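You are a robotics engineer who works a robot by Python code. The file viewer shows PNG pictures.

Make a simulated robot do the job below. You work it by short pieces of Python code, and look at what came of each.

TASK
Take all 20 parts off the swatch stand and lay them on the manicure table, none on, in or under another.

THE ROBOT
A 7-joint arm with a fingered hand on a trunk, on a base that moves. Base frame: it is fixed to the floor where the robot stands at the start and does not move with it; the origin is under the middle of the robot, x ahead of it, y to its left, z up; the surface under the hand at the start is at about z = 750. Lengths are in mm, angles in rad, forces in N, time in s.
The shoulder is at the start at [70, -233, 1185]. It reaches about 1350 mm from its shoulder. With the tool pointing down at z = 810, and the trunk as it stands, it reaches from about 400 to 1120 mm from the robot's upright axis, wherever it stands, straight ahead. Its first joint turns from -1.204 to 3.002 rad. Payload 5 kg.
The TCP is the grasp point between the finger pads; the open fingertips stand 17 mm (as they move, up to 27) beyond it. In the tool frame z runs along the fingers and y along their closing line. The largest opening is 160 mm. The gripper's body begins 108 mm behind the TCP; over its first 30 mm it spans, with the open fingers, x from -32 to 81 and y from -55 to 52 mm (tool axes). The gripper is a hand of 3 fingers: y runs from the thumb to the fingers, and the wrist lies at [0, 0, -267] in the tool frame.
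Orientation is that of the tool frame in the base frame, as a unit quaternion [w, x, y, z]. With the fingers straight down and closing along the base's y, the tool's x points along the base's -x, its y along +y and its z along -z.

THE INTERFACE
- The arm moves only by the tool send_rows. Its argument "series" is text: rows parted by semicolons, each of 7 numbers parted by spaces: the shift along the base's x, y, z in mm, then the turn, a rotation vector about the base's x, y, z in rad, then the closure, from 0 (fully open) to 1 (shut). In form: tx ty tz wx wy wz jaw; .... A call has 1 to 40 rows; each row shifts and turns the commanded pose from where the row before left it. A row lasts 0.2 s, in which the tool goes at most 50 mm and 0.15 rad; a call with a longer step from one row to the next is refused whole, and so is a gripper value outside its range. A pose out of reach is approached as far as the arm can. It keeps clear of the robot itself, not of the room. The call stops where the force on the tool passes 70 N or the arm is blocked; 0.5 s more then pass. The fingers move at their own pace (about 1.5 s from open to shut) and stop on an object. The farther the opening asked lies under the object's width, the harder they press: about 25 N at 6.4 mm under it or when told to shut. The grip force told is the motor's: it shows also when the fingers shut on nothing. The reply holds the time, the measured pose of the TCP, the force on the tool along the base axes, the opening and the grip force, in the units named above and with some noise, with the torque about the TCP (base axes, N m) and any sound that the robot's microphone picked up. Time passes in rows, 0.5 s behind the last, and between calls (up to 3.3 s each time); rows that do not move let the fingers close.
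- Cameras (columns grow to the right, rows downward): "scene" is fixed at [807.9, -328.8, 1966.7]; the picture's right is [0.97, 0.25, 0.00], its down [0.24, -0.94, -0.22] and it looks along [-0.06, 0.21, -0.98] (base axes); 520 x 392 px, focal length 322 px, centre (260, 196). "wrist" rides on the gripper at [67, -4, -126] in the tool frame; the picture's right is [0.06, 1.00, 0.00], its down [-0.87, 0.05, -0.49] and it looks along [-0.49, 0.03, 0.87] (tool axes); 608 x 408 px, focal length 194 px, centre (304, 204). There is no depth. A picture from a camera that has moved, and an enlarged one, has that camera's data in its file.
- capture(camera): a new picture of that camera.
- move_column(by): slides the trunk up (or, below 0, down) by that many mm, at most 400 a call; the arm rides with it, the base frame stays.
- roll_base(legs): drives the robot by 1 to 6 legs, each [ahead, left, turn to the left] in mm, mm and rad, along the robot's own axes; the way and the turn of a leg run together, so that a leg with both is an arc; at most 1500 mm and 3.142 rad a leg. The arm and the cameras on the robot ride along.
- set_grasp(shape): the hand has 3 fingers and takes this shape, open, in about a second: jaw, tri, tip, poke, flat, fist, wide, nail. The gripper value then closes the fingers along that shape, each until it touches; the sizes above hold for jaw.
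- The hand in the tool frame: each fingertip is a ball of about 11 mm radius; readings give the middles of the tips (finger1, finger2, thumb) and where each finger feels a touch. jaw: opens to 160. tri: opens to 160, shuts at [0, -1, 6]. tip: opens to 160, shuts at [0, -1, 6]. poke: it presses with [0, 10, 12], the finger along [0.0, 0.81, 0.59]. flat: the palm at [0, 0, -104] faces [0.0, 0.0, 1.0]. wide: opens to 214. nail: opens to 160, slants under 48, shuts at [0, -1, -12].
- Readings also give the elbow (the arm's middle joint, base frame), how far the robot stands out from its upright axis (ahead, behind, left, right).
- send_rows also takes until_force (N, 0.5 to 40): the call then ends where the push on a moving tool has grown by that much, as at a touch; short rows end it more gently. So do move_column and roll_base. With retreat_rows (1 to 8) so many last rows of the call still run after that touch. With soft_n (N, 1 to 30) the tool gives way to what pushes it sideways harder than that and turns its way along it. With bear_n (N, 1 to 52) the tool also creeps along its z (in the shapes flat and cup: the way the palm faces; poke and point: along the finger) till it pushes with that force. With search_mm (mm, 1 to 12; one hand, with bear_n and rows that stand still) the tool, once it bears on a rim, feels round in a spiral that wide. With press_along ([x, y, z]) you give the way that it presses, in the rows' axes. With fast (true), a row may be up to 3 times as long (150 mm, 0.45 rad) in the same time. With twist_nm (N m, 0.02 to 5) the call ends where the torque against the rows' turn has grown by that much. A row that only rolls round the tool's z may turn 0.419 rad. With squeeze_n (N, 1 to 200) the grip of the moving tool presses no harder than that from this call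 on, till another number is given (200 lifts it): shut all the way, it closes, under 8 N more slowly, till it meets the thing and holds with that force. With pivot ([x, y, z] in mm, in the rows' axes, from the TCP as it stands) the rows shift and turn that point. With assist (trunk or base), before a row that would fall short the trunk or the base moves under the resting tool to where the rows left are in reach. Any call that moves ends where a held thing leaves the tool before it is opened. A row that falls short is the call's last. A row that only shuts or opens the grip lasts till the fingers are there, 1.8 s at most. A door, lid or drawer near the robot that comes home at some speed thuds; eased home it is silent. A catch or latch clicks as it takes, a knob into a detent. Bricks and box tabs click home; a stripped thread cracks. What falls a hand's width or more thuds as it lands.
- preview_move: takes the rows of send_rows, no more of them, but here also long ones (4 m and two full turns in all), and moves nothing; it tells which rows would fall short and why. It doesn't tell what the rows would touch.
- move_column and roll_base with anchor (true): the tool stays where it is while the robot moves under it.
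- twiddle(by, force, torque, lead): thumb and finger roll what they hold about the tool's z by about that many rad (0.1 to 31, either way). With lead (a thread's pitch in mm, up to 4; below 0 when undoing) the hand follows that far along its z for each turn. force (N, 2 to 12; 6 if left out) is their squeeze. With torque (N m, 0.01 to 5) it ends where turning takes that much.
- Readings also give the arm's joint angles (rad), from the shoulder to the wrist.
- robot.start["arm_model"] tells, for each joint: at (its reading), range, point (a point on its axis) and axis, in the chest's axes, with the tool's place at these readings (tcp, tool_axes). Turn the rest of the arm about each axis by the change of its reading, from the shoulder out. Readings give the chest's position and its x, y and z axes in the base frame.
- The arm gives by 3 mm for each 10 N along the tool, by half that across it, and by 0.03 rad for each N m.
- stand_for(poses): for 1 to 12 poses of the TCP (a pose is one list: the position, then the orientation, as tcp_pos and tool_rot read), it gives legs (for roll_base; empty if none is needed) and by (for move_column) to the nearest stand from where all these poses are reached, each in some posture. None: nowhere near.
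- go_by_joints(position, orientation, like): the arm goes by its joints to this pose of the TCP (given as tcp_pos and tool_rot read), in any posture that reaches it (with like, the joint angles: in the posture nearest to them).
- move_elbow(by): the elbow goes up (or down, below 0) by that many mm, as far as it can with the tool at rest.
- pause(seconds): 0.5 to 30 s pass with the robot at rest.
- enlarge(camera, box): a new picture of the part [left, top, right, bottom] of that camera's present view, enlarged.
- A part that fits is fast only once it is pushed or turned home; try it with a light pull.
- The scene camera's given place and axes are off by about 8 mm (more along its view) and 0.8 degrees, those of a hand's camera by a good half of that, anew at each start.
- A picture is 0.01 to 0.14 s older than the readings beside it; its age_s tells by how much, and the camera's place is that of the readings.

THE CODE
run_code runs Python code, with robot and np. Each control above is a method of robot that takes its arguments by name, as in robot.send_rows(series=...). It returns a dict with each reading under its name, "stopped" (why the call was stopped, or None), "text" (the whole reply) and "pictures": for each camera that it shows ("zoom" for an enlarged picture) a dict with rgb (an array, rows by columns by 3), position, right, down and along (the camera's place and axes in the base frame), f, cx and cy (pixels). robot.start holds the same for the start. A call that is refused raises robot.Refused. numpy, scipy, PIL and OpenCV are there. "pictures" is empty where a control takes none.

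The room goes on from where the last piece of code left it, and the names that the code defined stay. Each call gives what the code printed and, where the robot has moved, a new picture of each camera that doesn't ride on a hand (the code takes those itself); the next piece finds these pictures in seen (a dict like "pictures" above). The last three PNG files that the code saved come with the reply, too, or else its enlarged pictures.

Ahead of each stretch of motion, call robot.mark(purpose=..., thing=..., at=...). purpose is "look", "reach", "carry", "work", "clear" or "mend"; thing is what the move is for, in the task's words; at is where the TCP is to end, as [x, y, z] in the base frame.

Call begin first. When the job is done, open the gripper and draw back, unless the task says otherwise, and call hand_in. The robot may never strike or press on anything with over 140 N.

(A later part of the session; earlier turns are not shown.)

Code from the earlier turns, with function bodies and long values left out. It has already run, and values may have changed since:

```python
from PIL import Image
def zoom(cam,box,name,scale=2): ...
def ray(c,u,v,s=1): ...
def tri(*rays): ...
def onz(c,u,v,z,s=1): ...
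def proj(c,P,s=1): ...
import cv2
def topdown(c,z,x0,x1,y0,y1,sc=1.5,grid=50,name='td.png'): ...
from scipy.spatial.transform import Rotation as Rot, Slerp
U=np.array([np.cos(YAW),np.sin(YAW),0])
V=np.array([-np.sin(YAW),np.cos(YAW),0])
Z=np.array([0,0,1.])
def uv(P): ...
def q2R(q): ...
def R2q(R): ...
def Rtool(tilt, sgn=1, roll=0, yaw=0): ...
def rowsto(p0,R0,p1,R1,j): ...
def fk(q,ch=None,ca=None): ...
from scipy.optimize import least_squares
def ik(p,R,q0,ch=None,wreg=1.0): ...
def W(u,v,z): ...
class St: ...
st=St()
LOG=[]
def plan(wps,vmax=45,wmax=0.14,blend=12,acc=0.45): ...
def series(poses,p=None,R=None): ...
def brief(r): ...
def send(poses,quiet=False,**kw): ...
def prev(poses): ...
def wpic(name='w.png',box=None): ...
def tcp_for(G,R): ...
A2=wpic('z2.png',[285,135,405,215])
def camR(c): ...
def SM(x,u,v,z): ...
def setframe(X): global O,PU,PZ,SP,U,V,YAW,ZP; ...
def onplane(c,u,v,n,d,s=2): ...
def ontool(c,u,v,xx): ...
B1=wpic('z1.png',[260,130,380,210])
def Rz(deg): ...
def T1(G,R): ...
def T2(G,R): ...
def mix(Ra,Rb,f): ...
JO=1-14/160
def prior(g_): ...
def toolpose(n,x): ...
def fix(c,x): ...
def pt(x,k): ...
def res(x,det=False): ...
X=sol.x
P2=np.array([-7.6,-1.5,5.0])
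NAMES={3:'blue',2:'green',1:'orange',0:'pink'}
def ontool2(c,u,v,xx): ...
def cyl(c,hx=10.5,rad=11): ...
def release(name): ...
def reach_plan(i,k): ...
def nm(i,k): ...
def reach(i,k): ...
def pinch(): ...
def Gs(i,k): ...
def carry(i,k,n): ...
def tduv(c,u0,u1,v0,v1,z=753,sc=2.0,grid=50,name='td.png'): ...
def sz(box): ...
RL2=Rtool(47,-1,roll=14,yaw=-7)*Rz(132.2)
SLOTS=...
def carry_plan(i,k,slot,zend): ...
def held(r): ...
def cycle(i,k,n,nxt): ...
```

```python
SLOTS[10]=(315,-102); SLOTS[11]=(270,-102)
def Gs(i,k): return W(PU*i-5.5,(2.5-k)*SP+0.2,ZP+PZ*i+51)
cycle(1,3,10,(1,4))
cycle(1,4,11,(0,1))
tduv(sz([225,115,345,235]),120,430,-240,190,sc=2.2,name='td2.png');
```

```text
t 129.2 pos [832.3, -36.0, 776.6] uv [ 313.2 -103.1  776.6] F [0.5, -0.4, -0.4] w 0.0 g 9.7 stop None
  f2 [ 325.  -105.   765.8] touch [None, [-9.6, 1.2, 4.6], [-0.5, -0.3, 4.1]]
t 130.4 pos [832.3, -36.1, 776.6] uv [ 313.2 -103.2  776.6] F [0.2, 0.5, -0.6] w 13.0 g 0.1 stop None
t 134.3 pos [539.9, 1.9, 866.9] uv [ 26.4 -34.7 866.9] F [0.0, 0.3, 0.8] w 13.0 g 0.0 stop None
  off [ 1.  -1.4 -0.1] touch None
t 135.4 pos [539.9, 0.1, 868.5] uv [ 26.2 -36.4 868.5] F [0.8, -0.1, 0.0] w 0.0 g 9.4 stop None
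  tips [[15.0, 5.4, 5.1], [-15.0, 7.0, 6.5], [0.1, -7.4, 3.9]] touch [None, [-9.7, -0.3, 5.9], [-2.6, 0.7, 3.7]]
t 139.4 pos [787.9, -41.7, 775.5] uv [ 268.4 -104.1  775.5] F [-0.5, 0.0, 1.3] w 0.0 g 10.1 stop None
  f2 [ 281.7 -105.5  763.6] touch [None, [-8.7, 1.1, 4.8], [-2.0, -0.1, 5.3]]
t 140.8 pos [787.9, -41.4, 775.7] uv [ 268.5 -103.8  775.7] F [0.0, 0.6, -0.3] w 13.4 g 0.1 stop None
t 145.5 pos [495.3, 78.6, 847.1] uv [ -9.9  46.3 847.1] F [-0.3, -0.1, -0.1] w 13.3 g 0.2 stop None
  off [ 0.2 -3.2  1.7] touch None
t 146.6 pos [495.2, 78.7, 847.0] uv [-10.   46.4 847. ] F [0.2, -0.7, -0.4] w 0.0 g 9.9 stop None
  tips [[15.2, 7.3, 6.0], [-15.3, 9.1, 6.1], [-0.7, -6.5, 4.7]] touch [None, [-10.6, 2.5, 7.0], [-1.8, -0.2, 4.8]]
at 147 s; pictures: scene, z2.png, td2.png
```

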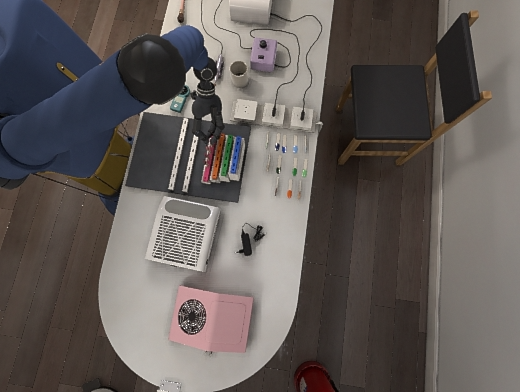

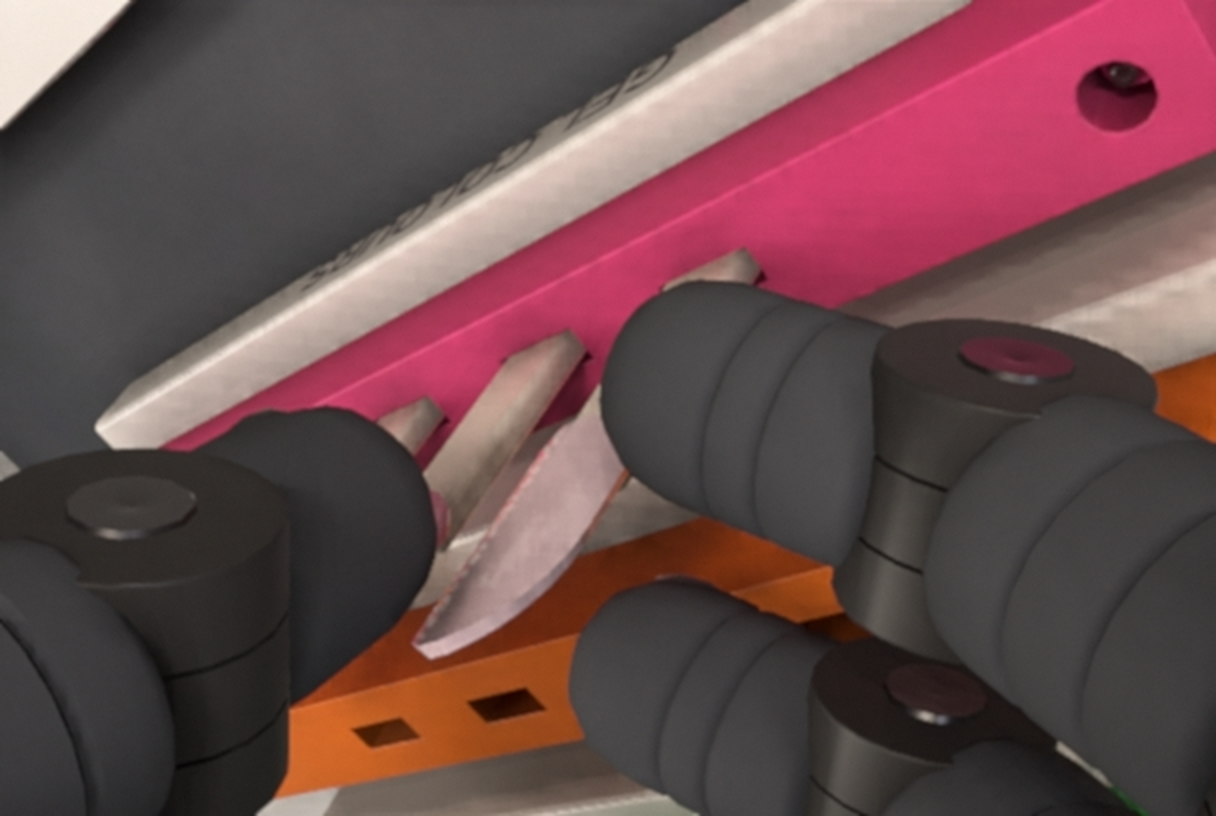

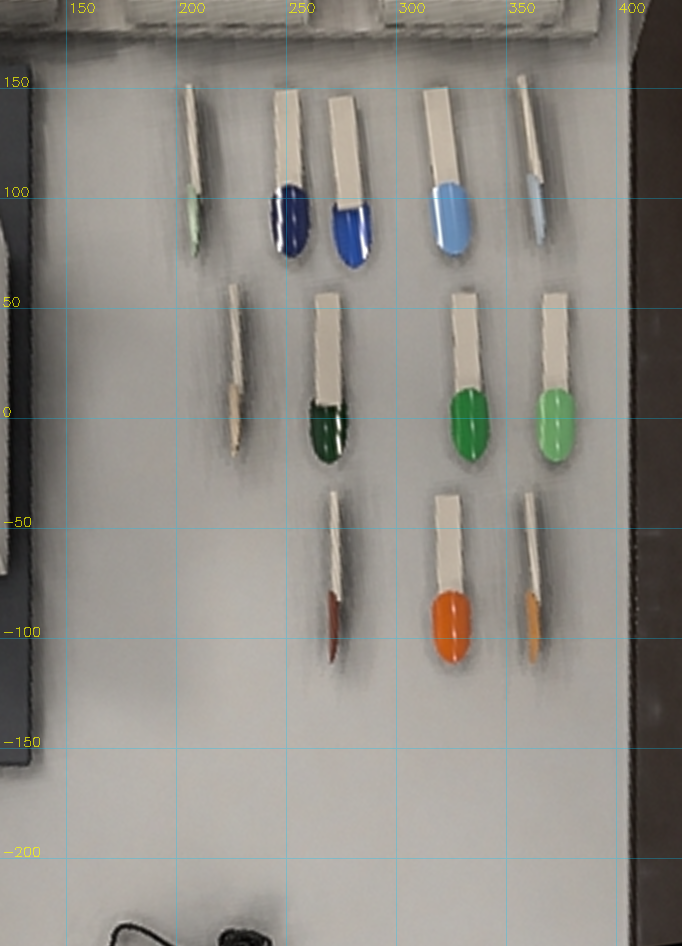

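```python
SLOTS[12]=(227,-102); SLOTS[13]=(182,-102)
def Gs(i,k): return W(PU*i-5.5,(2.5-k)*SP+0.8,ZP+PZ*i+50)
cycle(0,1,12,(0,2))
tduv(sz([225,115,345,235]),120,430,-240,190,sc=2.2,name='td1.png');
cycle(0,2,13,(0,3))
tduv(sz([225,115,345,235]),120,430,-240,190,sc=2.2,name='td2.png');
```

```text
t 151.5 pos [745.5, -44.8, 776.4] uv [ 225.9 -102.8  776.4] F [0.4, 0.2, 0.1] w 0.0 g 10.6 stop None
  f2 [ 239.7 -102.8  765.5] touch [None, [-8.8, 2.0, 4.8], [-1.4, 1.5, 4.7]]
t 152.7 pos [745.5, -44.9, 776.4] uv [ 225.9 -102.9  776.4] F [0.3, 0.0, -0.4] w 15.1 g 0.1 stop None
t 156.8 pos [499.3, 53.3, 844.3] uv [ -8.6  20.7 844.3] F [0.0, 0.4, 0.4] w 14.4 g 0.1 stop None
  off [ 1.6 -1.8 -0.1] touch None
t 157.9 pos [498.9, 53.6, 844.4] uv [ -8.9  21.1 844.4] F [-0.4, -1.3, 0.4] w 0.0 g 9.8 stop None
  tips [[15.5, 5.5, 4.9], [-15.3, 5.9, 6.1], [0.3, -7.1, 3.3]] touch [None, [-10.0, -0.5, 6.9], [-2.2, -0.8, 4.4]]
t 162.1 pos [700.3, -51.1, 775.7] uv [ 180.3 -104.3  775.7] F [-0.9, -0.6, -1.3] w 0.0 g 9.5 stop None
  f2 [ 191.5 -105.   763.3] touch [None, [-9.2, 0.3, 4.4], [-2.1, -0.7, 5.3]]
t 163.2 pos [700.2, -50.9, 775.8] uv [ 180.2 -104.   775.8] F [0.5, -0.4, 0.6] w 15.1 g 0.0 stop None
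t 167.3 pos [501.6, 24.9, 842.5] uv [ -9.3  -7.8 842.5] F [-0.5, 0.2, -0.8] w 14.7 g 0.1 stop None
  off [ 0.9 -2.7 -1.9] touch None
t 168.4 pos [501.7, 25.1, 842.7] uv [ -9.1  -7.6 842.7] F [-0.8, 0.0, 0.3] w 0.1 g 9.6 stop None
  tips [[15.6, 5.7, 5.9], [-15.2, 8.4, 6.1], [-0.3, -8.6, 5.4]] touch [None, [-7.9, 3.5, 5.1], [-1.6, 0.0, 4.9]]
at 168 s; pictures: scene, td1.png, z2.png, td2.png
```

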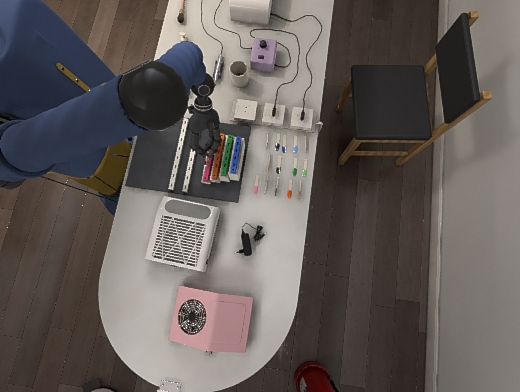

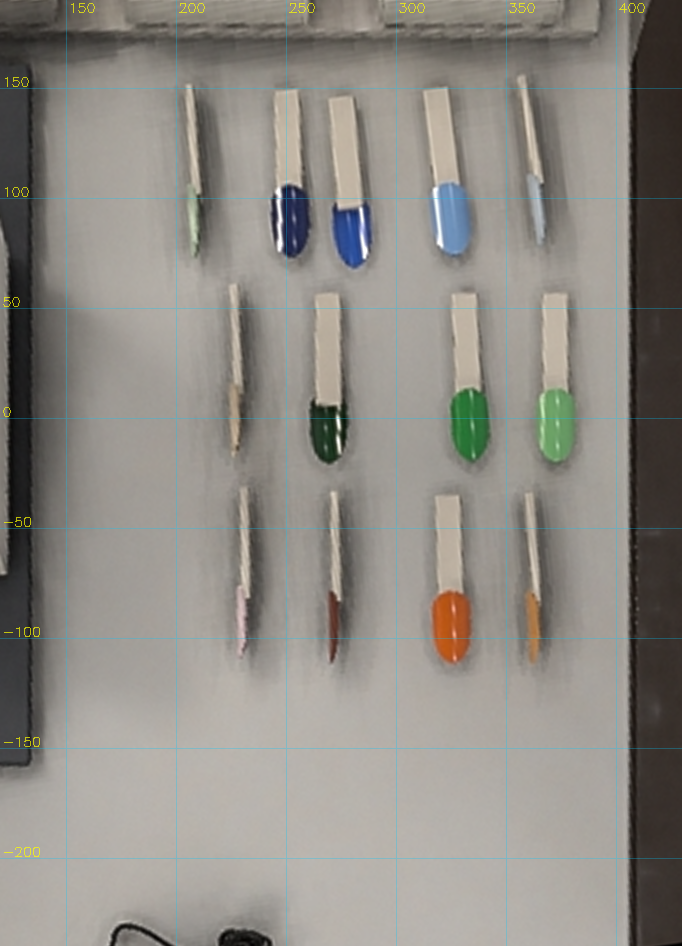

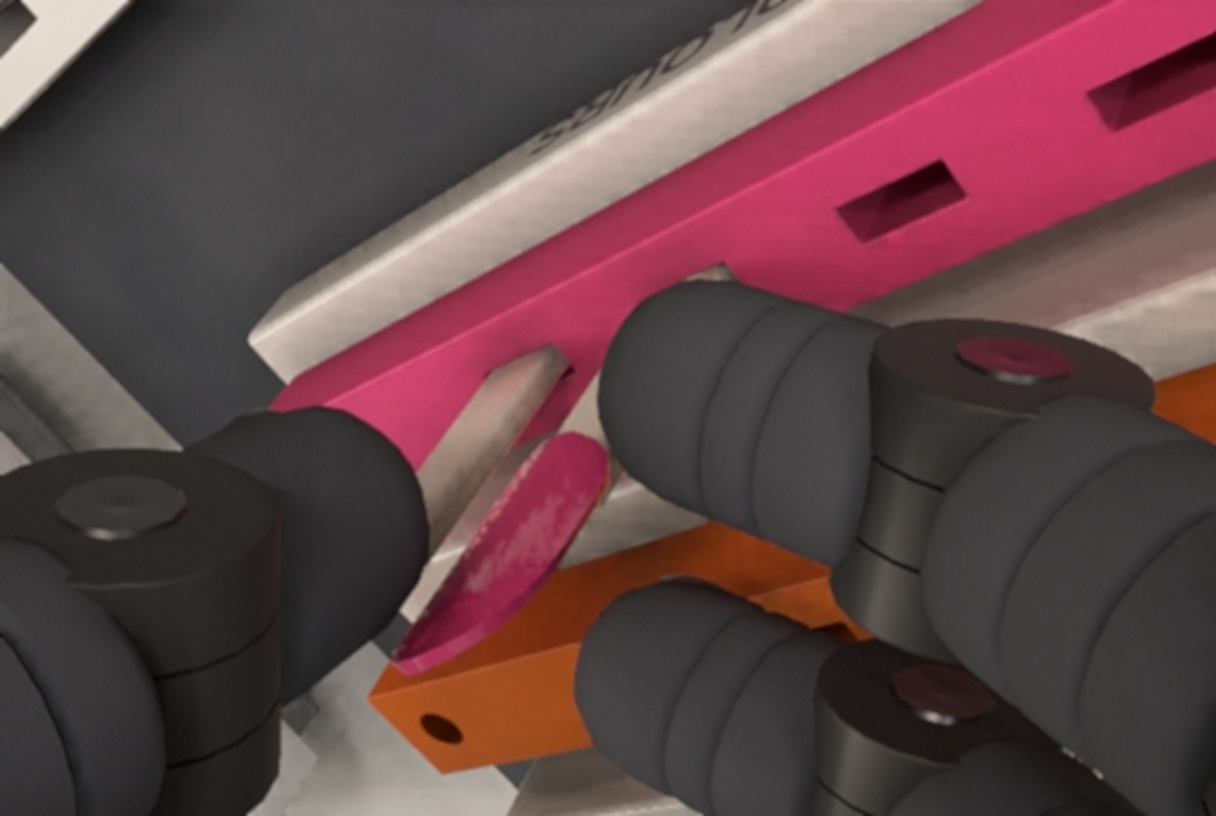

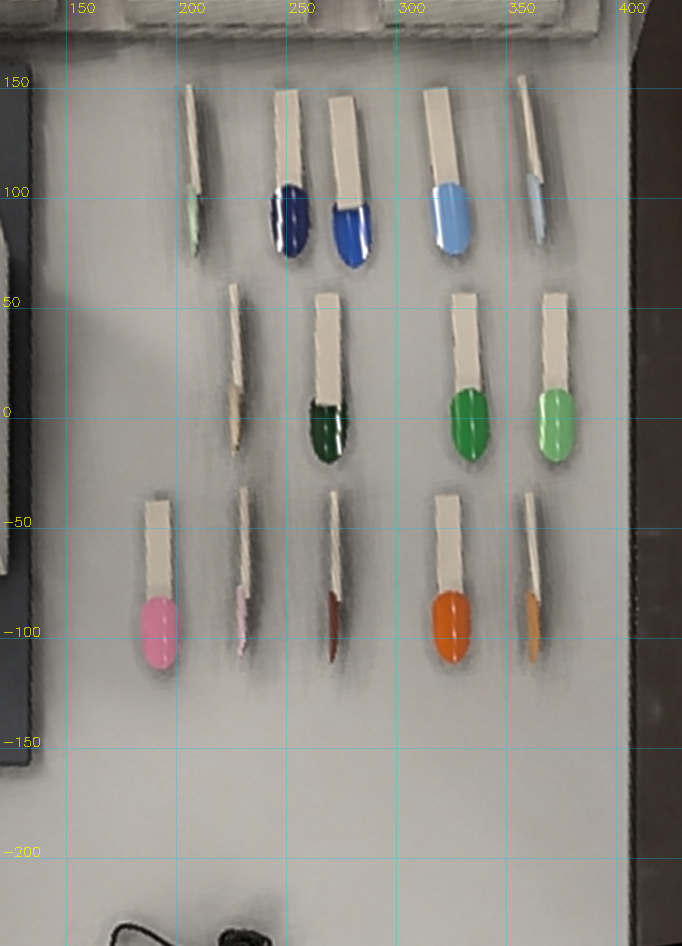

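```python
SLOTS[14]=(352,-193); SLOTS[15]=(306,-193)
def Gs(i,k): return W(PU*i-5.5,(2.5-k)*SP+0.8,ZP+PZ*i+51)
cycle(0,3,14,(0,4))
tduv(sz([225,115,345,235]),120,430,-240,190,sc=2.2,name='td1.png');
carry(0,4,15); r=release(nm(0,4)); print(r['text'])
H1=wpic('z1.png'); zoom('scene',[185,125,272,191],'z2.png');
```

```text
t 172.5 pos [878.0, -123.4, 776.8] uv [ 349.4 -194.9  776.8] F [-0.7, 0.2, -1.4] w 0.1 g 10.6 stop None
  f2 [ 362.9 -196.2  766.2] touch [None, [-8.3, 1.8, 4.9], [-0.7, 0.1, 4.9]]
t 173.8 pos [878.1, -123.1, 777.2] uv [ 349.6 -194.6  777.2] F [0.0, -0.6, 0.3] w 14.7 g 0.1 stop None
t 177.8 pos [504.5, -2.1, 845.7] uv [ -9.2 -34.9 845.7] F [0.7, 0.3, 0.5] w 15.1 g 0.0 stop None
  off [ 0.9 -2.2  0.3] touch None
t 178.9 pos [504.6, -2.0, 845.9] uv [ -9.1 -34.8 845.9] F [-1.1, -0.1, 0.1] w 0.0 g 9.9 stop None
  tips [[15.3, 6.3, 5.2], [-14.8, 5.6, 5.6], [-0.8, -8.3, 3.6]] touch [None, [-10.5, -1.1, 8.0], [-5.0, -1.8, 5.1]]
t 183.1 pos [833.4, -127.8, 776.0] uv [ 304.6 -194.6  776. ] F [-0.7, -0.3, 0.3] w 0.0 g 10.4 stop None
  f2 [ 316.3 -195.7  765. ] touch [None, [-8.9, 0.6, 5.3], [-2.7, -1.2, 4.6]]
t 184.3 pos [833.1, -127.8, 775.7] uv [ 304.3 -194.5  775.7] F [0.6, 0.1, -0.3] w 12.9 g 0.1 stop None
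time: 184.3
tcp_pos: [833.1, -127.8, 775.7]
tool_rot: [-0.249, 0.379, 0.826, 0.334]
contact_force: [0.6, 0.1, -0.3]
mean force: [0.1, 0.06, -0.21]
ft_torque: [0.01, 0.03, 0.04]
gripper_width: 12.9
grasp_force: 0.1
shape: tip
fingertips: [[15.0, 17.3, 5.8], [-15.1, 16.9, 5.8], [0.2, -18.9, 5.7]]
joint angles: [1.66, 0.719, -2.089, 1.485, -0.511, 0.777, 1.913]
elbow: [514.8, -579.5, 1212.2]
joints allow a turn about the tool's z of: [1.396, -5.236]
trunk travel left (down, up): [-584.0, 356.0]
robot x, y, heading: [2.3, -0.5, 0.002]
stands out: [940.0, 280.0, 280.0, 683.0]
chest position: [6.5, -4.8, 1192.7]
chest axes: [[1.0, 0.0, -0.005], [0.0, 1.0, 0.0043], [0.005, -0.0043, 1.0]]
at 184 s; pictures: scene, td1.png, z1.png, z2.png
```

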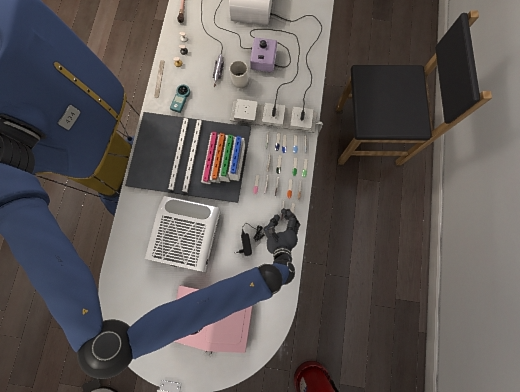

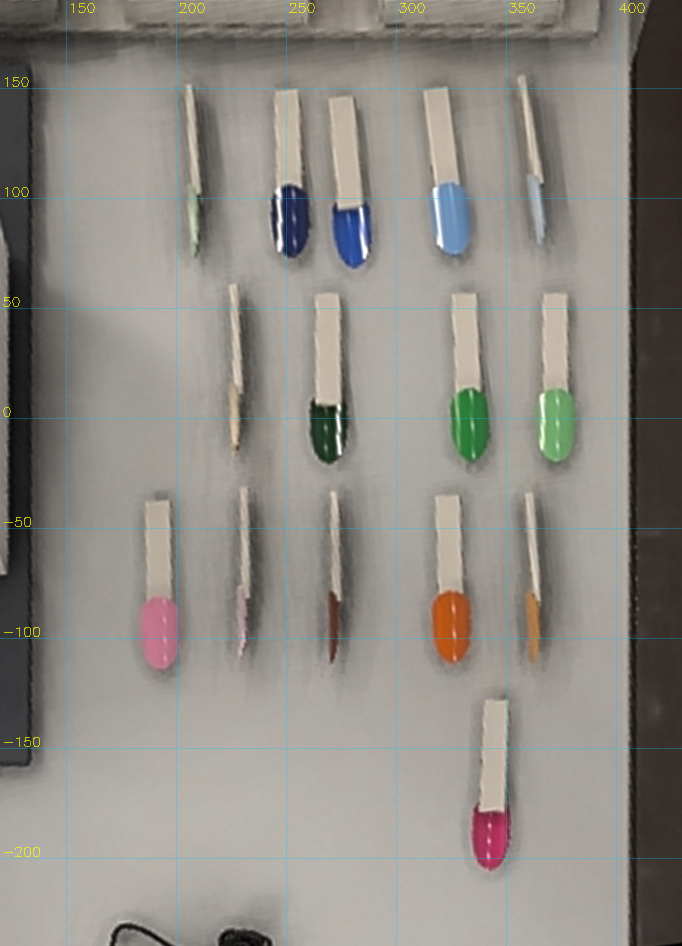

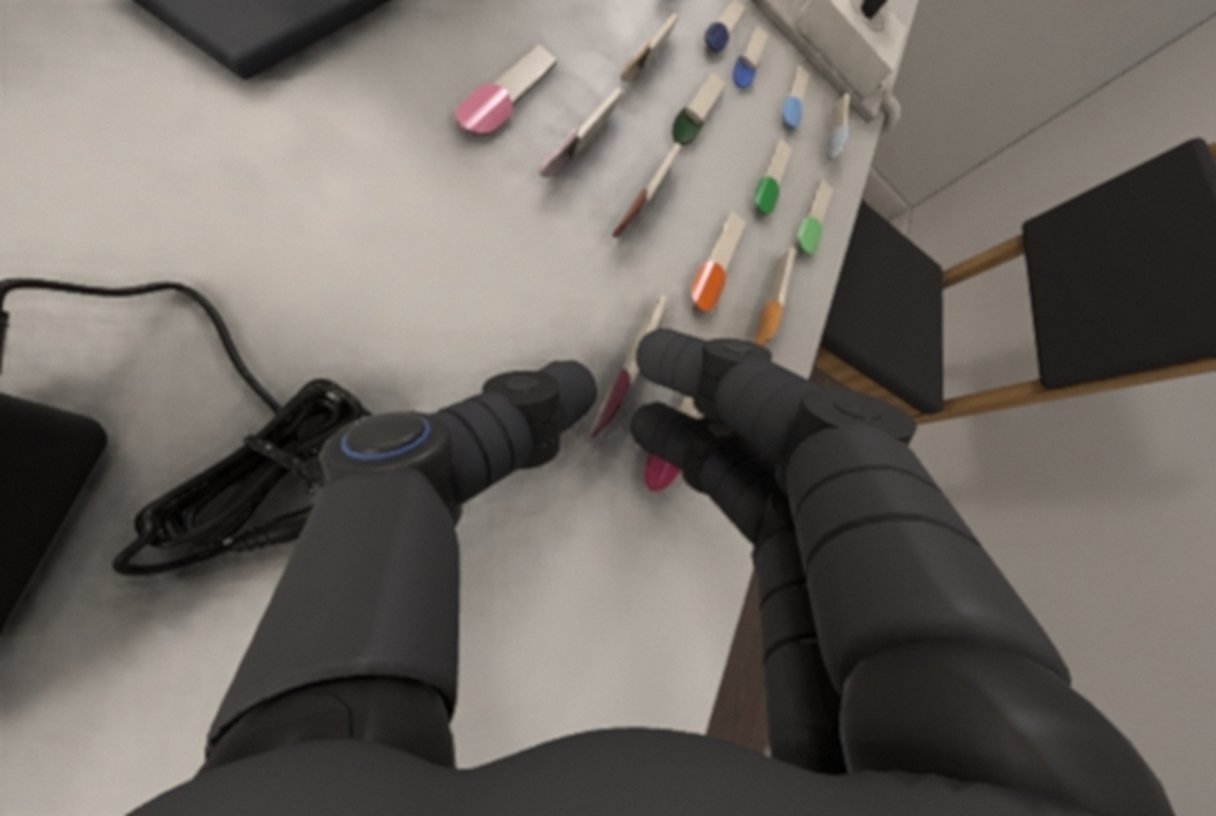

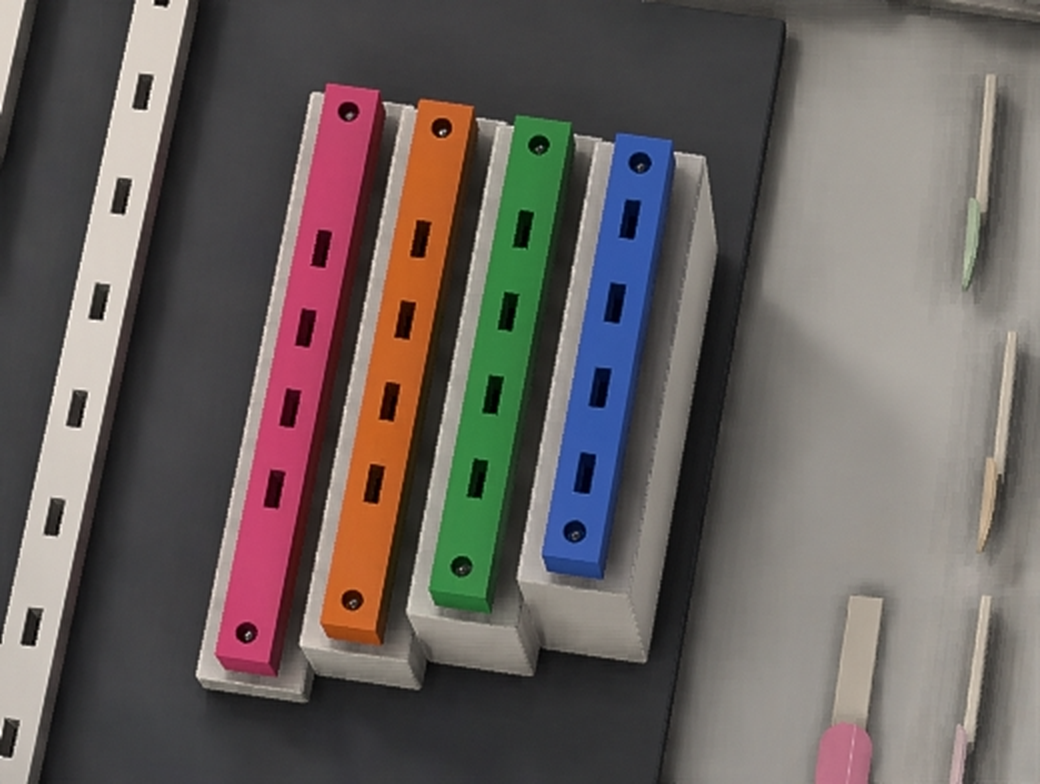

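```python
RB=Rot.from_matrix(np.stack([-U,V,-Z],1))
def BL(i): return 2*(X[18]-X[24]*i)
def Gb(i): return W(PU*i-0.5,1.5,ZP+PZ*i-5.5)
print([BL(i) for i in range(4)])
PB=np.array([0,-1.8,6.0])   # middle between the contacts, tool frame
def TB(G,R=None,Pq=None): return np.array(G)-(RB if R is None else R).apply(PB if Pq is None else Pq)
jb=1-(BL(3)+14)/160
p=st.p;R0=st.R
ps=plan([(p+Z*14-V*2,R0,JO,0.3),(p+Z*60-V*6-U*6,R0,JO),(W(210,-80,915),mix(R0,RB,0.6),0.45),(TB(Gb(3)+Z*70+U*8),RB,jb),(TB(Gb(3)+Z*35),RB,jb,0.6)])
t=prev(ps);print(len(ps),t)
assert t.startswith('every')
robot.mark(purpose='reach',thing='blue bar',at=list(map(float,TB(Gb(3)))))
r=send(ps);print(r['text'],uv(st.p))
K1=wpic('z1.png',[150,100,460,308]); K2=zoom('scene',[185,125,272,191],'z2.png')
```

```text
[np.float64(197.23644347632012), np.float64(177.4099089334818), np.float64(157.58337439064346), np.float64(137.75683984780514)]
14 every row is in reach
fingertips at the last pose, as now bent (base frame): [[599.0, 61.0, 889.0], [629.0, 64.0, 888.0], [618.0, 26.0, 889.0]]
t 187.6 pos [616.9, 44.8, 894.7] uv [107.5  -0.1 894.7] F [-0.3, 0.8, 0.3] w 148.8 g 0.2 stop None
time: 187.6
tcp_pos: [616.9, 44.8, 894.7]
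tool_rot: [-0.006, -0.049, 0.999, 0.002]
contact_force: [-0.3, 0.8, 0.3]
ft_torque: [-0.05, 0.01, -0.02]
gripper_width: 148.8
grasp_force: 0.2
shape: tip
fingertips: [[14.6, 85.7, 6.0], [-15.4, 86.1, 6.1], [0.8, -88.4, 4.2]]
joint angles: [2.194, 0.19, -2.173, 2.056, -0.887, 0.349, 1.698]
elbow: [535.2, -309.4, 1492.0]
joints allow a turn about the tool's z of: [1.396, -4.712]
trunk travel left (down, up): [-576.0, 364.0]
robot x, y, heading: [2.3, -0.5, 0.002]
stands out: [675.0, 280.0, 280.0, 405.0]
chest position: [5.5, -2.6, 1183.8]
chest axes: [[1.0, 0.0001, -0.0045], [-0.0001, 1.0, 0.002], [0.0045, -0.002, 1.0]] [105.96   3.3  894.  ]
at 188 s; pictures: scene, z1.png, z2.png
```

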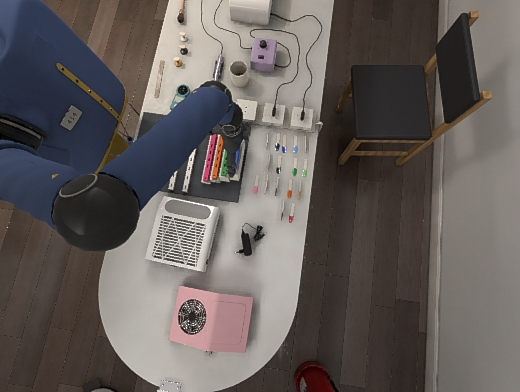

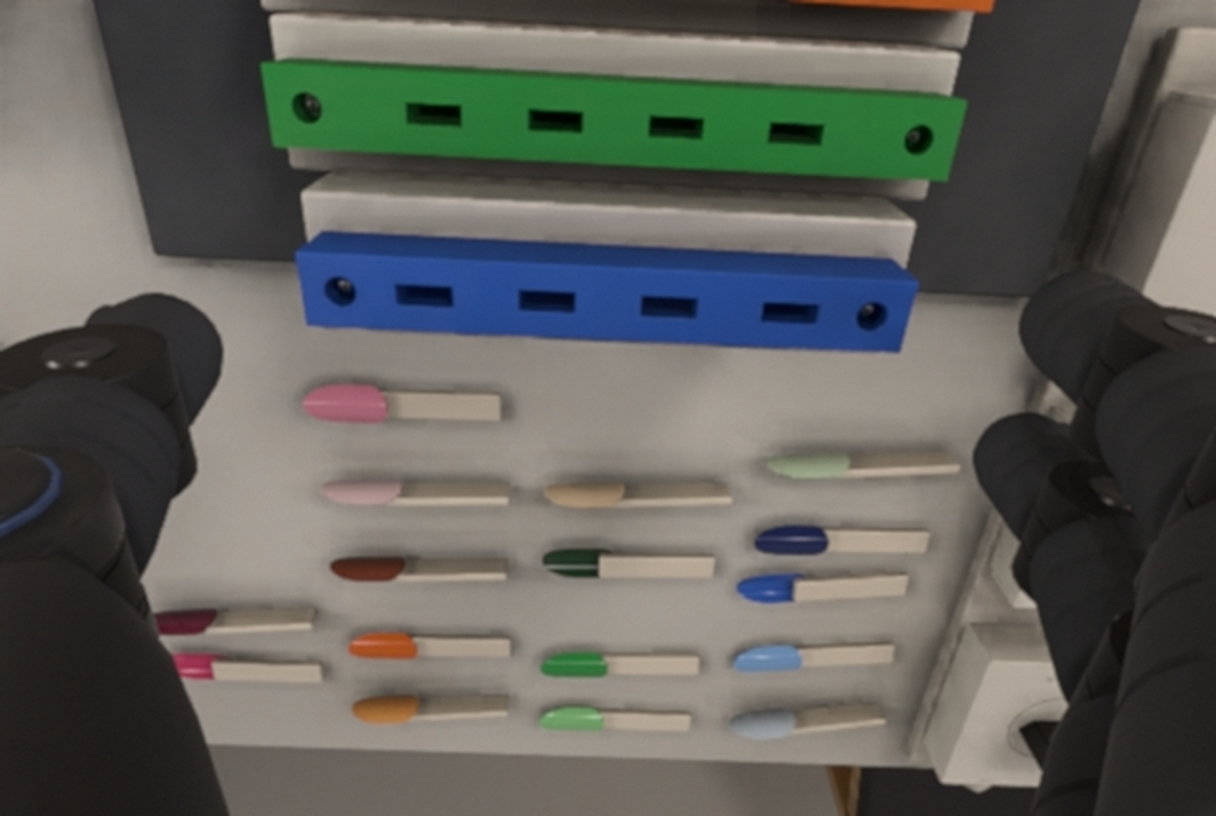

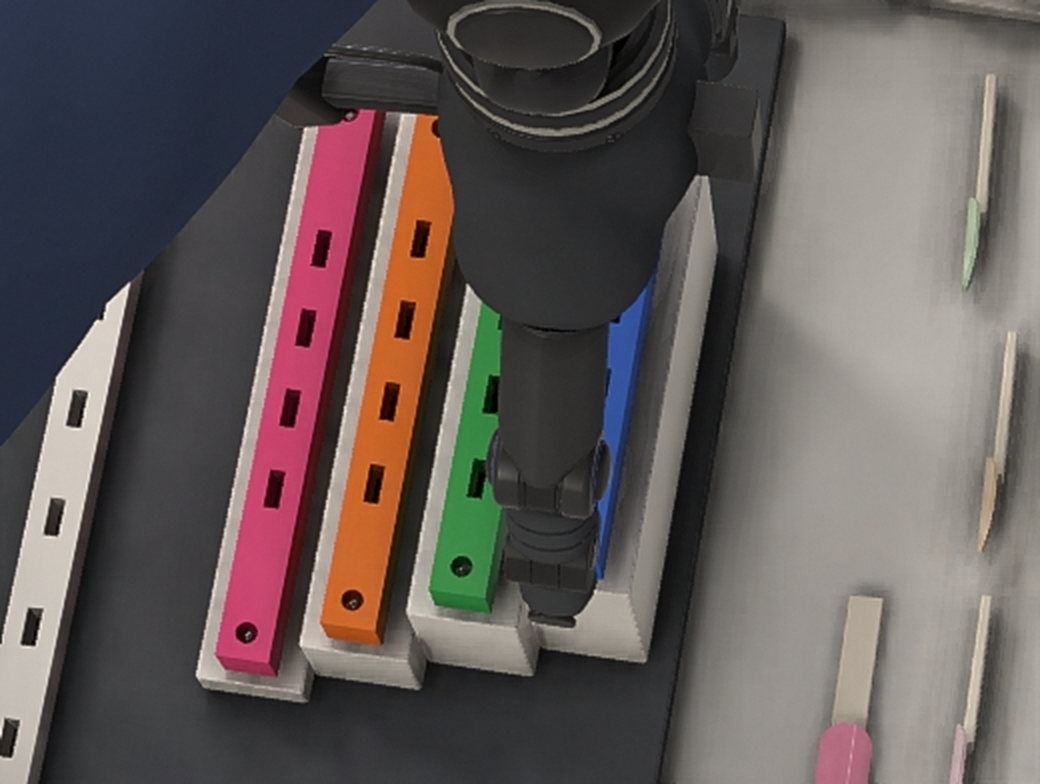

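```python
def locate(c,obs):
    cc=fix(c,X)
    def f(d):
        Rd=Rot.from_rotvec(d[3:]*0.001);o=dict(cc);o['position']=cc['T']+d[:3]+Rd.apply(cc['position']-cc['T'])
        for k in ('right','down','along'):o[k]=Rd.apply(cc[k])
        out=[]
        for k,u,v in obs:
            P=pt(X,k);dep=(P-o['position'])@o['along'];out+=list((proj(o,P,2)-[u,v])/2/o['f']*dep/0.3)
        return np.r_[out,d[:3]/1.5,d[3:]/4]
    s=least_squares(f,np.zeros(6));d=s.x
    print('delta',d,'rms',np.sqrt(np.mean(s.fun[:-6]**2))*0.3)
    return cc['T']+d[:3],Rot.from_rotvec(d[3:]*0.001)*cc['Rt']
T,Rt=locate(K1,[(('c',3,-1,-1),297,252),(('c',3,-1,1),917,281),(('c',3,1,-1),307,324),(('c',3,1,1),900,351),(('h',3,-1),340,290),(('h',3,1),871,315),(('c',2,-1,-1),262,66),(('c',2,-1,1),966,102),(('c',2,1,-1),273,147),(('c',2,1,1),947,180),(('h',2,-1),307,107),(('h',2,1),918,139)])
print('true',uv(T),'cmd',uv(st.p),'rot err',(Rt*st.R.inv()).as_rotvec()*1000)
print([uv(T+Rt.apply(f))-[3*PU,0,ZP+3*PZ] for f in r['fingertips']])
```

```text
delta [ 1.57  3.41  1.44 -0.09  0.09 -0.59] rms 0.24792980397246603
true [108.49   3.02 896.54] cmd [105.96   3.3  894.  ] rot err [ 3.98 11.61 -8.47]
[array([-11.91,  88.87,  32.64]), array([18.09, 89.02, 32.21]), array([  0.43, -85.35,  33.39])]
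at 188 s; pictures: none, as the robot has not moved
```

```python
st.p=W(108.2,2.5,895.9); st.R=Rt
PB=np.array([0.2,-0.3,5.5])
def Gb(i): return W(PU*i,0,ZP+PZ*i-5.5)
r=send(plan([(TB(Gb(3)),RB,jb,0.3)]),until_force=4)
K3=wpic('z1.png',[150,100,460,308])
assert not r['stopped']
r=send([(st.p,st.R,1.0)],squeeze_n=14);print(r['text'])
K4=wpic('z2.png',[150,100,460,308])
```

```text
t 189.5 pos [615.4, 44.1, 856.6] uv [105.9  -0.6 856.6] F [0.2, -1.2, -0.3] w 150.5 g 0.0 stop None
t 191.0 pos [615.2, 43.7, 856.8] uv [105.7  -1.  856.8] F [-0.3, 0.4, 0.2] w 132.9 g 14.0 stop None
time: 191.0
tcp_pos: [615.2, 43.7, 856.8]
tool_rot: [-0.002, -0.053, 0.999, -0.002]
contact_force: [-0.3, 0.4, 0.2]
mean force: [0.17, 0.41, -0.06]
ft_torque: [0.0, -0.02, 0.02]
gripper_width: 132.9
grasp_force: 14.0
shape: tip
fingertips: [[15.3, 76.0, 6.3], [-15.1, 76.0, 7.2], [0.2, -78.8, 6.1]]
touch: [[9.2, 71.2, 6.4], [-8.5, 71.3, 4.9], [0.5, -68.5, 3.1]]
joint angles: [2.147, 0.175, -2.201, 2.059, -0.876, 0.281, 1.695]
elbow: [552.0, -299.7, 1470.9]
joints allow a turn about the tool's z of: [1.396, -4.712]
trunk travel left (down, up): [-576.0, 364.0]
robot x, y, heading: [2.3, -0.5, 0.002]
stands out: [670.0, 280.0, 280.0, 397.0]
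chest position: [5.4, -2.5, 1183.9]
chest axes: [[1.0, 0.0, -0.0044], [0.0, 1.0, 0.002], [0.0044, -0.002, 1.0]]
at 191 s; pictures: scene, z1.png, z2.png
```

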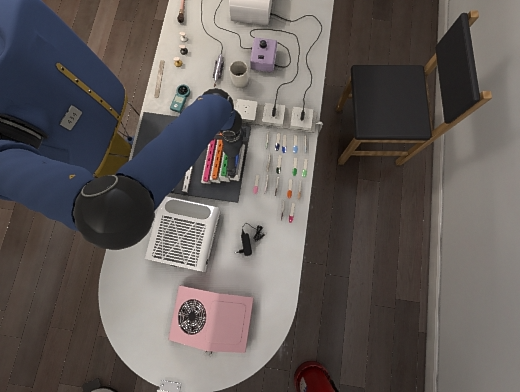

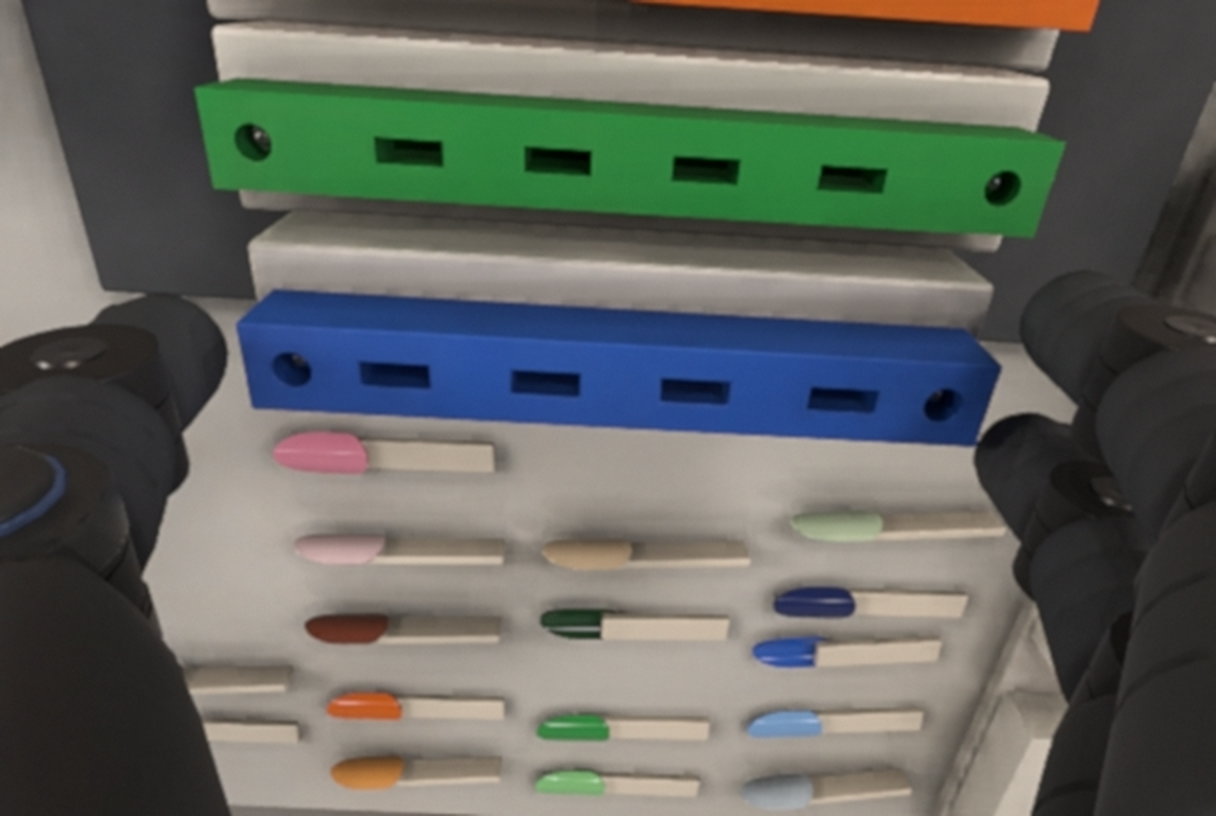

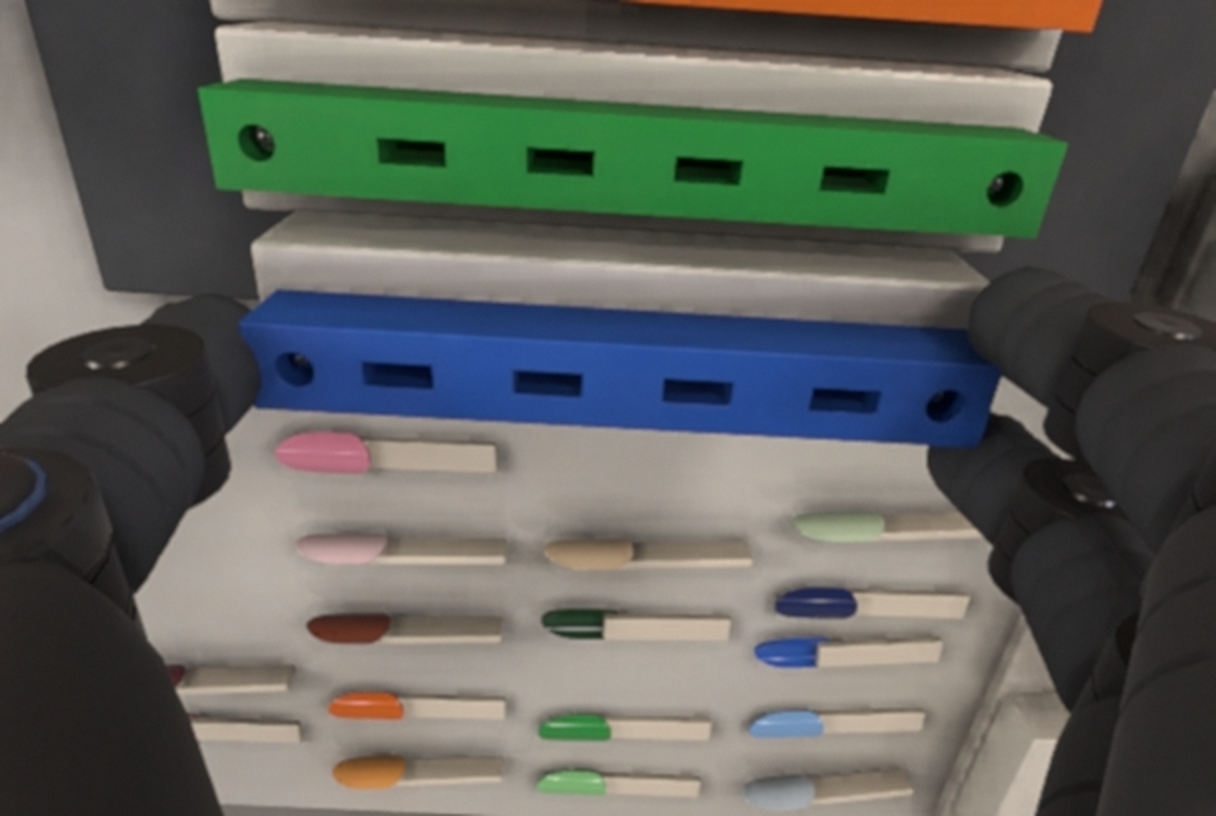

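```python
def liftbar(i,dest):
    robot.mark(purpose='carry',thing=NAMES[i]+' bar',at=list(map(float,TB(W(*dest,763.5)))))
    r=send(plan([(st.p+Z*18,st.R,1.0,0.12)]),until_force=7)
    print('  touch',r.get('touch'));assert not r['stopped'] and r.get('touch')
dest=(164,38)
liftbar(3,dest)
K5=wpic('z1.png',[150,100,460,308])
p=st.p
ps=plan([(p+Z*14+U*5,RB,1.0,0.5),(TB(W(dest[0]+2,dest[1]-5,880)),RB,1.0,0.7),(TB(W(*dest,800)),RB,1.0,0.8),(TB(W(*dest,774)),RB,1.0,0.5)])
t=prev(ps);assert t.startswith('every'),t
r=send(ps);assert not r['stopped']
r=send(plan([(TB(W(*dest,758)),RB,1.0,0.08)]),until_force=2.5);print(r['text'])
K6=wpic('z2.png',[150,100,460,308])
```

```text
t 192.1 pos [615.1, 43.6, 857.1] uv [105.6  -1.1 857.1] F [-0.4, -0.9, 0.2] w 132.4 g 14.1 stop stopped in row 3: the force on the tool changed by as much as was asked; the commanded pose now lies on the row's line, as far along as the tool got
  touch [[8.8, 71.4, 6.1], [-8.9, 70.9, 5.6], [0.0, -68.6, 2.3]]
Traceback (most recent call last):
  File "code41", line 7, in <module>
    liftbar(3,dest)
    ~~~~~~~^^^^^^^^
  File "code41", line 5, in liftbar
    print('  touch',r.get('touch'));assert not r['stopped'] and r.get('touch')
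                                           ^^^^^^^^^^^^^^^^^^^^^^^^^^^^^^^^^^^
AssertionError
at 192 s; pictures: scene
```

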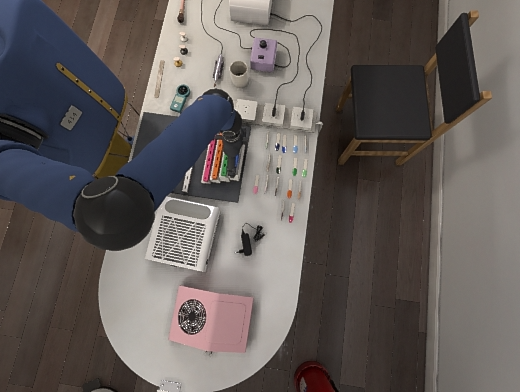

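```python
print(LOG[-1])
a=wpic(None,[170,105,271,173]); b=wpic(None,[170,165,271,233]); c=wpic(None,[360,115,461,183])
def crop(c,P,h=60):
    u,v=proj(fix(c,X),P).astype(int); u=np.clip(u,h,608-h); v=np.clip(v,h,408-h); return cv2.resize(c['rgb'][v-h:v+h,u-h:u+h],(480,480),interpolation=cv2.INTER_CUBIC)
Image.fromarray(np.hstack([crop(a,pt(X,('h',2,-1))),crop(b,pt(X,('h',3,-1))),crop(c,pt(X,('h',2,1)))])).save('z1.png')
Image.fromarray(np.hstack([crop(A2,pt(X,('h',3,1))),crop(B1,pt(X,('h',3,1))),crop(A2,pt(X,('h',2,1)))])).save('z2.png')
```

```text
time: 192.1
tcp_pos: [615.1, 43.6, 857.1]
tool_rot: [-0.002, -0.053, 0.999, -0.001]
contact_force: [-0.4, -0.9, 0.2]
ft_torque: [0.03, 0.02, 0.02]
gripper_width: 132.4
grasp_force: 14.1
shape: tip
fingertips: [[15.3, 76.0, 6.3], [-15.1, 76.0, 7.2], [-0.5, -78.6, 4.7]]
touch: [[8.8, 71.4, 6.1], [-8.9, 70.9, 5.6], [0.0, -68.6, 2.3]]
joint angles: [2.145, 0.176, -2.197, 2.059, -0.878, 0.279, 1.695]
elbow: [551.5, -301.8, 1473.5]
joints allow a turn about the tool's z of: [1.396, -4.712]
trunk travel left (down, up): [-575.0, 365.0]
robot x, y, heading: [2.3, -0.5, 0.002]
stands out: [670.0, 280.0, 280.0, 398.0]
chest position: [5.6, -2.5, 1183.9]
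chest axes: [[1.0, 0.0, -0.0045], [0.0, 1.0, 0.002], [0.0045, -0.002, 1.0]]
heard: pop
stopped in row 3: the force on the tool changed by as much as was asked; the commanded pose now lies on the row's line, as far along as the tool got
at 192 s; pictures: z1.png, z2.png
```

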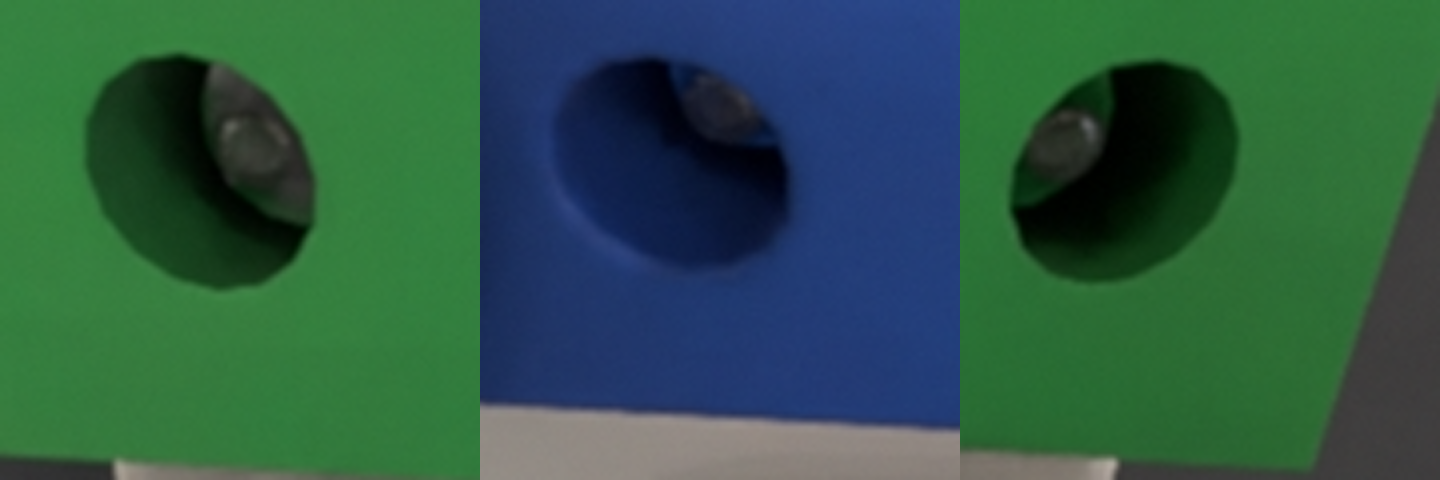

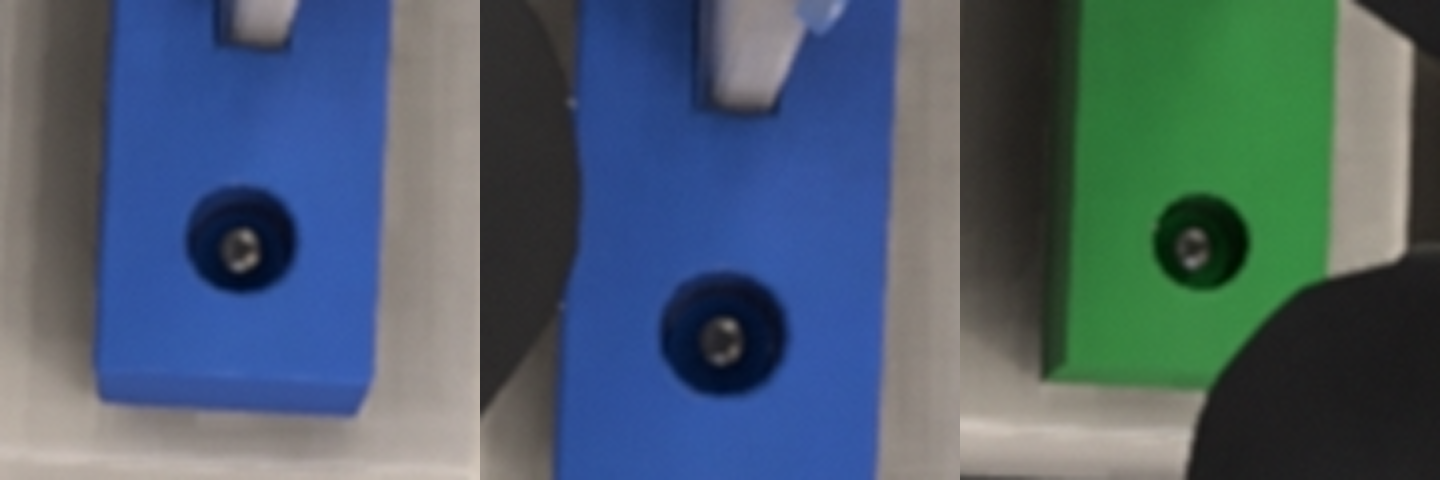

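```python
def heard(r): return [l for l in r['text'].split('\n') if l.startswith('heard')]
def liftbar(i,dest):
    robot.mark(purpose='carry',thing=NAMES[i]+' bar',at=list(map(float,TB(W(*dest,763.5)))))
    r=send(plan([(st.p+Z*18,st.R,1.0,0.12)]),until_force=18)
    print('  touch',r.get('touch'),heard(r));assert not r['stopped'] and r.get('touch')
st.R=RB
liftbar(3,dest)
K5=wpic('z1.png',[150,100,460,308])
p=st.p
ps=plan([(p+Z*14+U*5,RB,1.0,0.5),(TB(W(dest[0]+2,dest[1]-5,880)),RB,1.0,0.7),(TB(W(*dest,800)),RB,1.0,0.8),(TB(W(*dest,774)),RB,1.0,0.5)])
t=prev(ps);assert t.startswith('every'),t
r=send(ps);assert not r['stopped']
r=send(plan([(TB(W(*dest,758)),RB,1.0,0.08)]),until_force=2.5);print(r['text'])
K6=wpic('z2.png',[150,100,460,308])
```

```text
t 193.5 pos [615.9, 42.3, 875.6] uv [106.2  -2.5 875.6] F [-0.6, 1.0, -0.2] w 132.3 g 14.4 stop None
  touch [[9.1, 70.8, 6.0], [-8.7, 69.3, 6.6], [-0.1, -69.5, 3.2]] []
t 195.4 pos [668.9, 89.4, 779.9] uv [163.9  38.8 779.9] F [1.0, 0.5, -0.3] w 132.3 g 14.0 stop None
t 197.1 pos [668.2, 88.7, 769.5] uv [163.1  38.1 769.5] F [-0.2, 0.2, 1.0] w 131.6 g 13.6 stop stopped in row 6: the force on the tool changed by as much as was asked; the commanded pose now lies on the row's line, as far along as the tool got
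time: 197.1
tcp_pos: [668.2, 88.7, 769.5]
tool_rot: [-0.002, -0.053, 0.999, -0.001]
contact_force: [-0.2, 0.2, 1.0]
ft_torque: [-0.06, -0.01, 0.02]
gripper_width: 131.6
grasp_force: 13.6
shape: tip
fingertips: [[15.5, 75.2, 6.5], [-14.9, 75.4, 7.5], [-0.5, -78.6, 4.7]]
touch: [[8.3, 69.8, 5.7], [-9.1, 69.8, 7.0], [0.7, -70.6, 3.0]]
joint angles: [1.997, 0.068, -2.253, 1.862, -0.845, 0.237, 1.627]
elbow: [592.0, -242.7, 1397.9]
joints allow a turn about the tool's z of: [1.396, -4.712]
trunk travel left (down, up): [-575.0, 365.0]
robot x, y, heading: [2.3, -0.5, 0.002]
stands out: [720.0, 280.0, 280.0, 335.0]
chest position: [4.4, -0.6, 1184.1]
chest axes: [[1.0, 0.0, -0.0047], [0.0, 1.0, 0.0015], [0.0047, -0.0015, 1.0]]
stopped in row 6: the force on the tool changed by as much as was asked; the commanded pose now lies on the row's line, as far along as the tool got
at 197 s; pictures: scene, z1.png, z2.png
```

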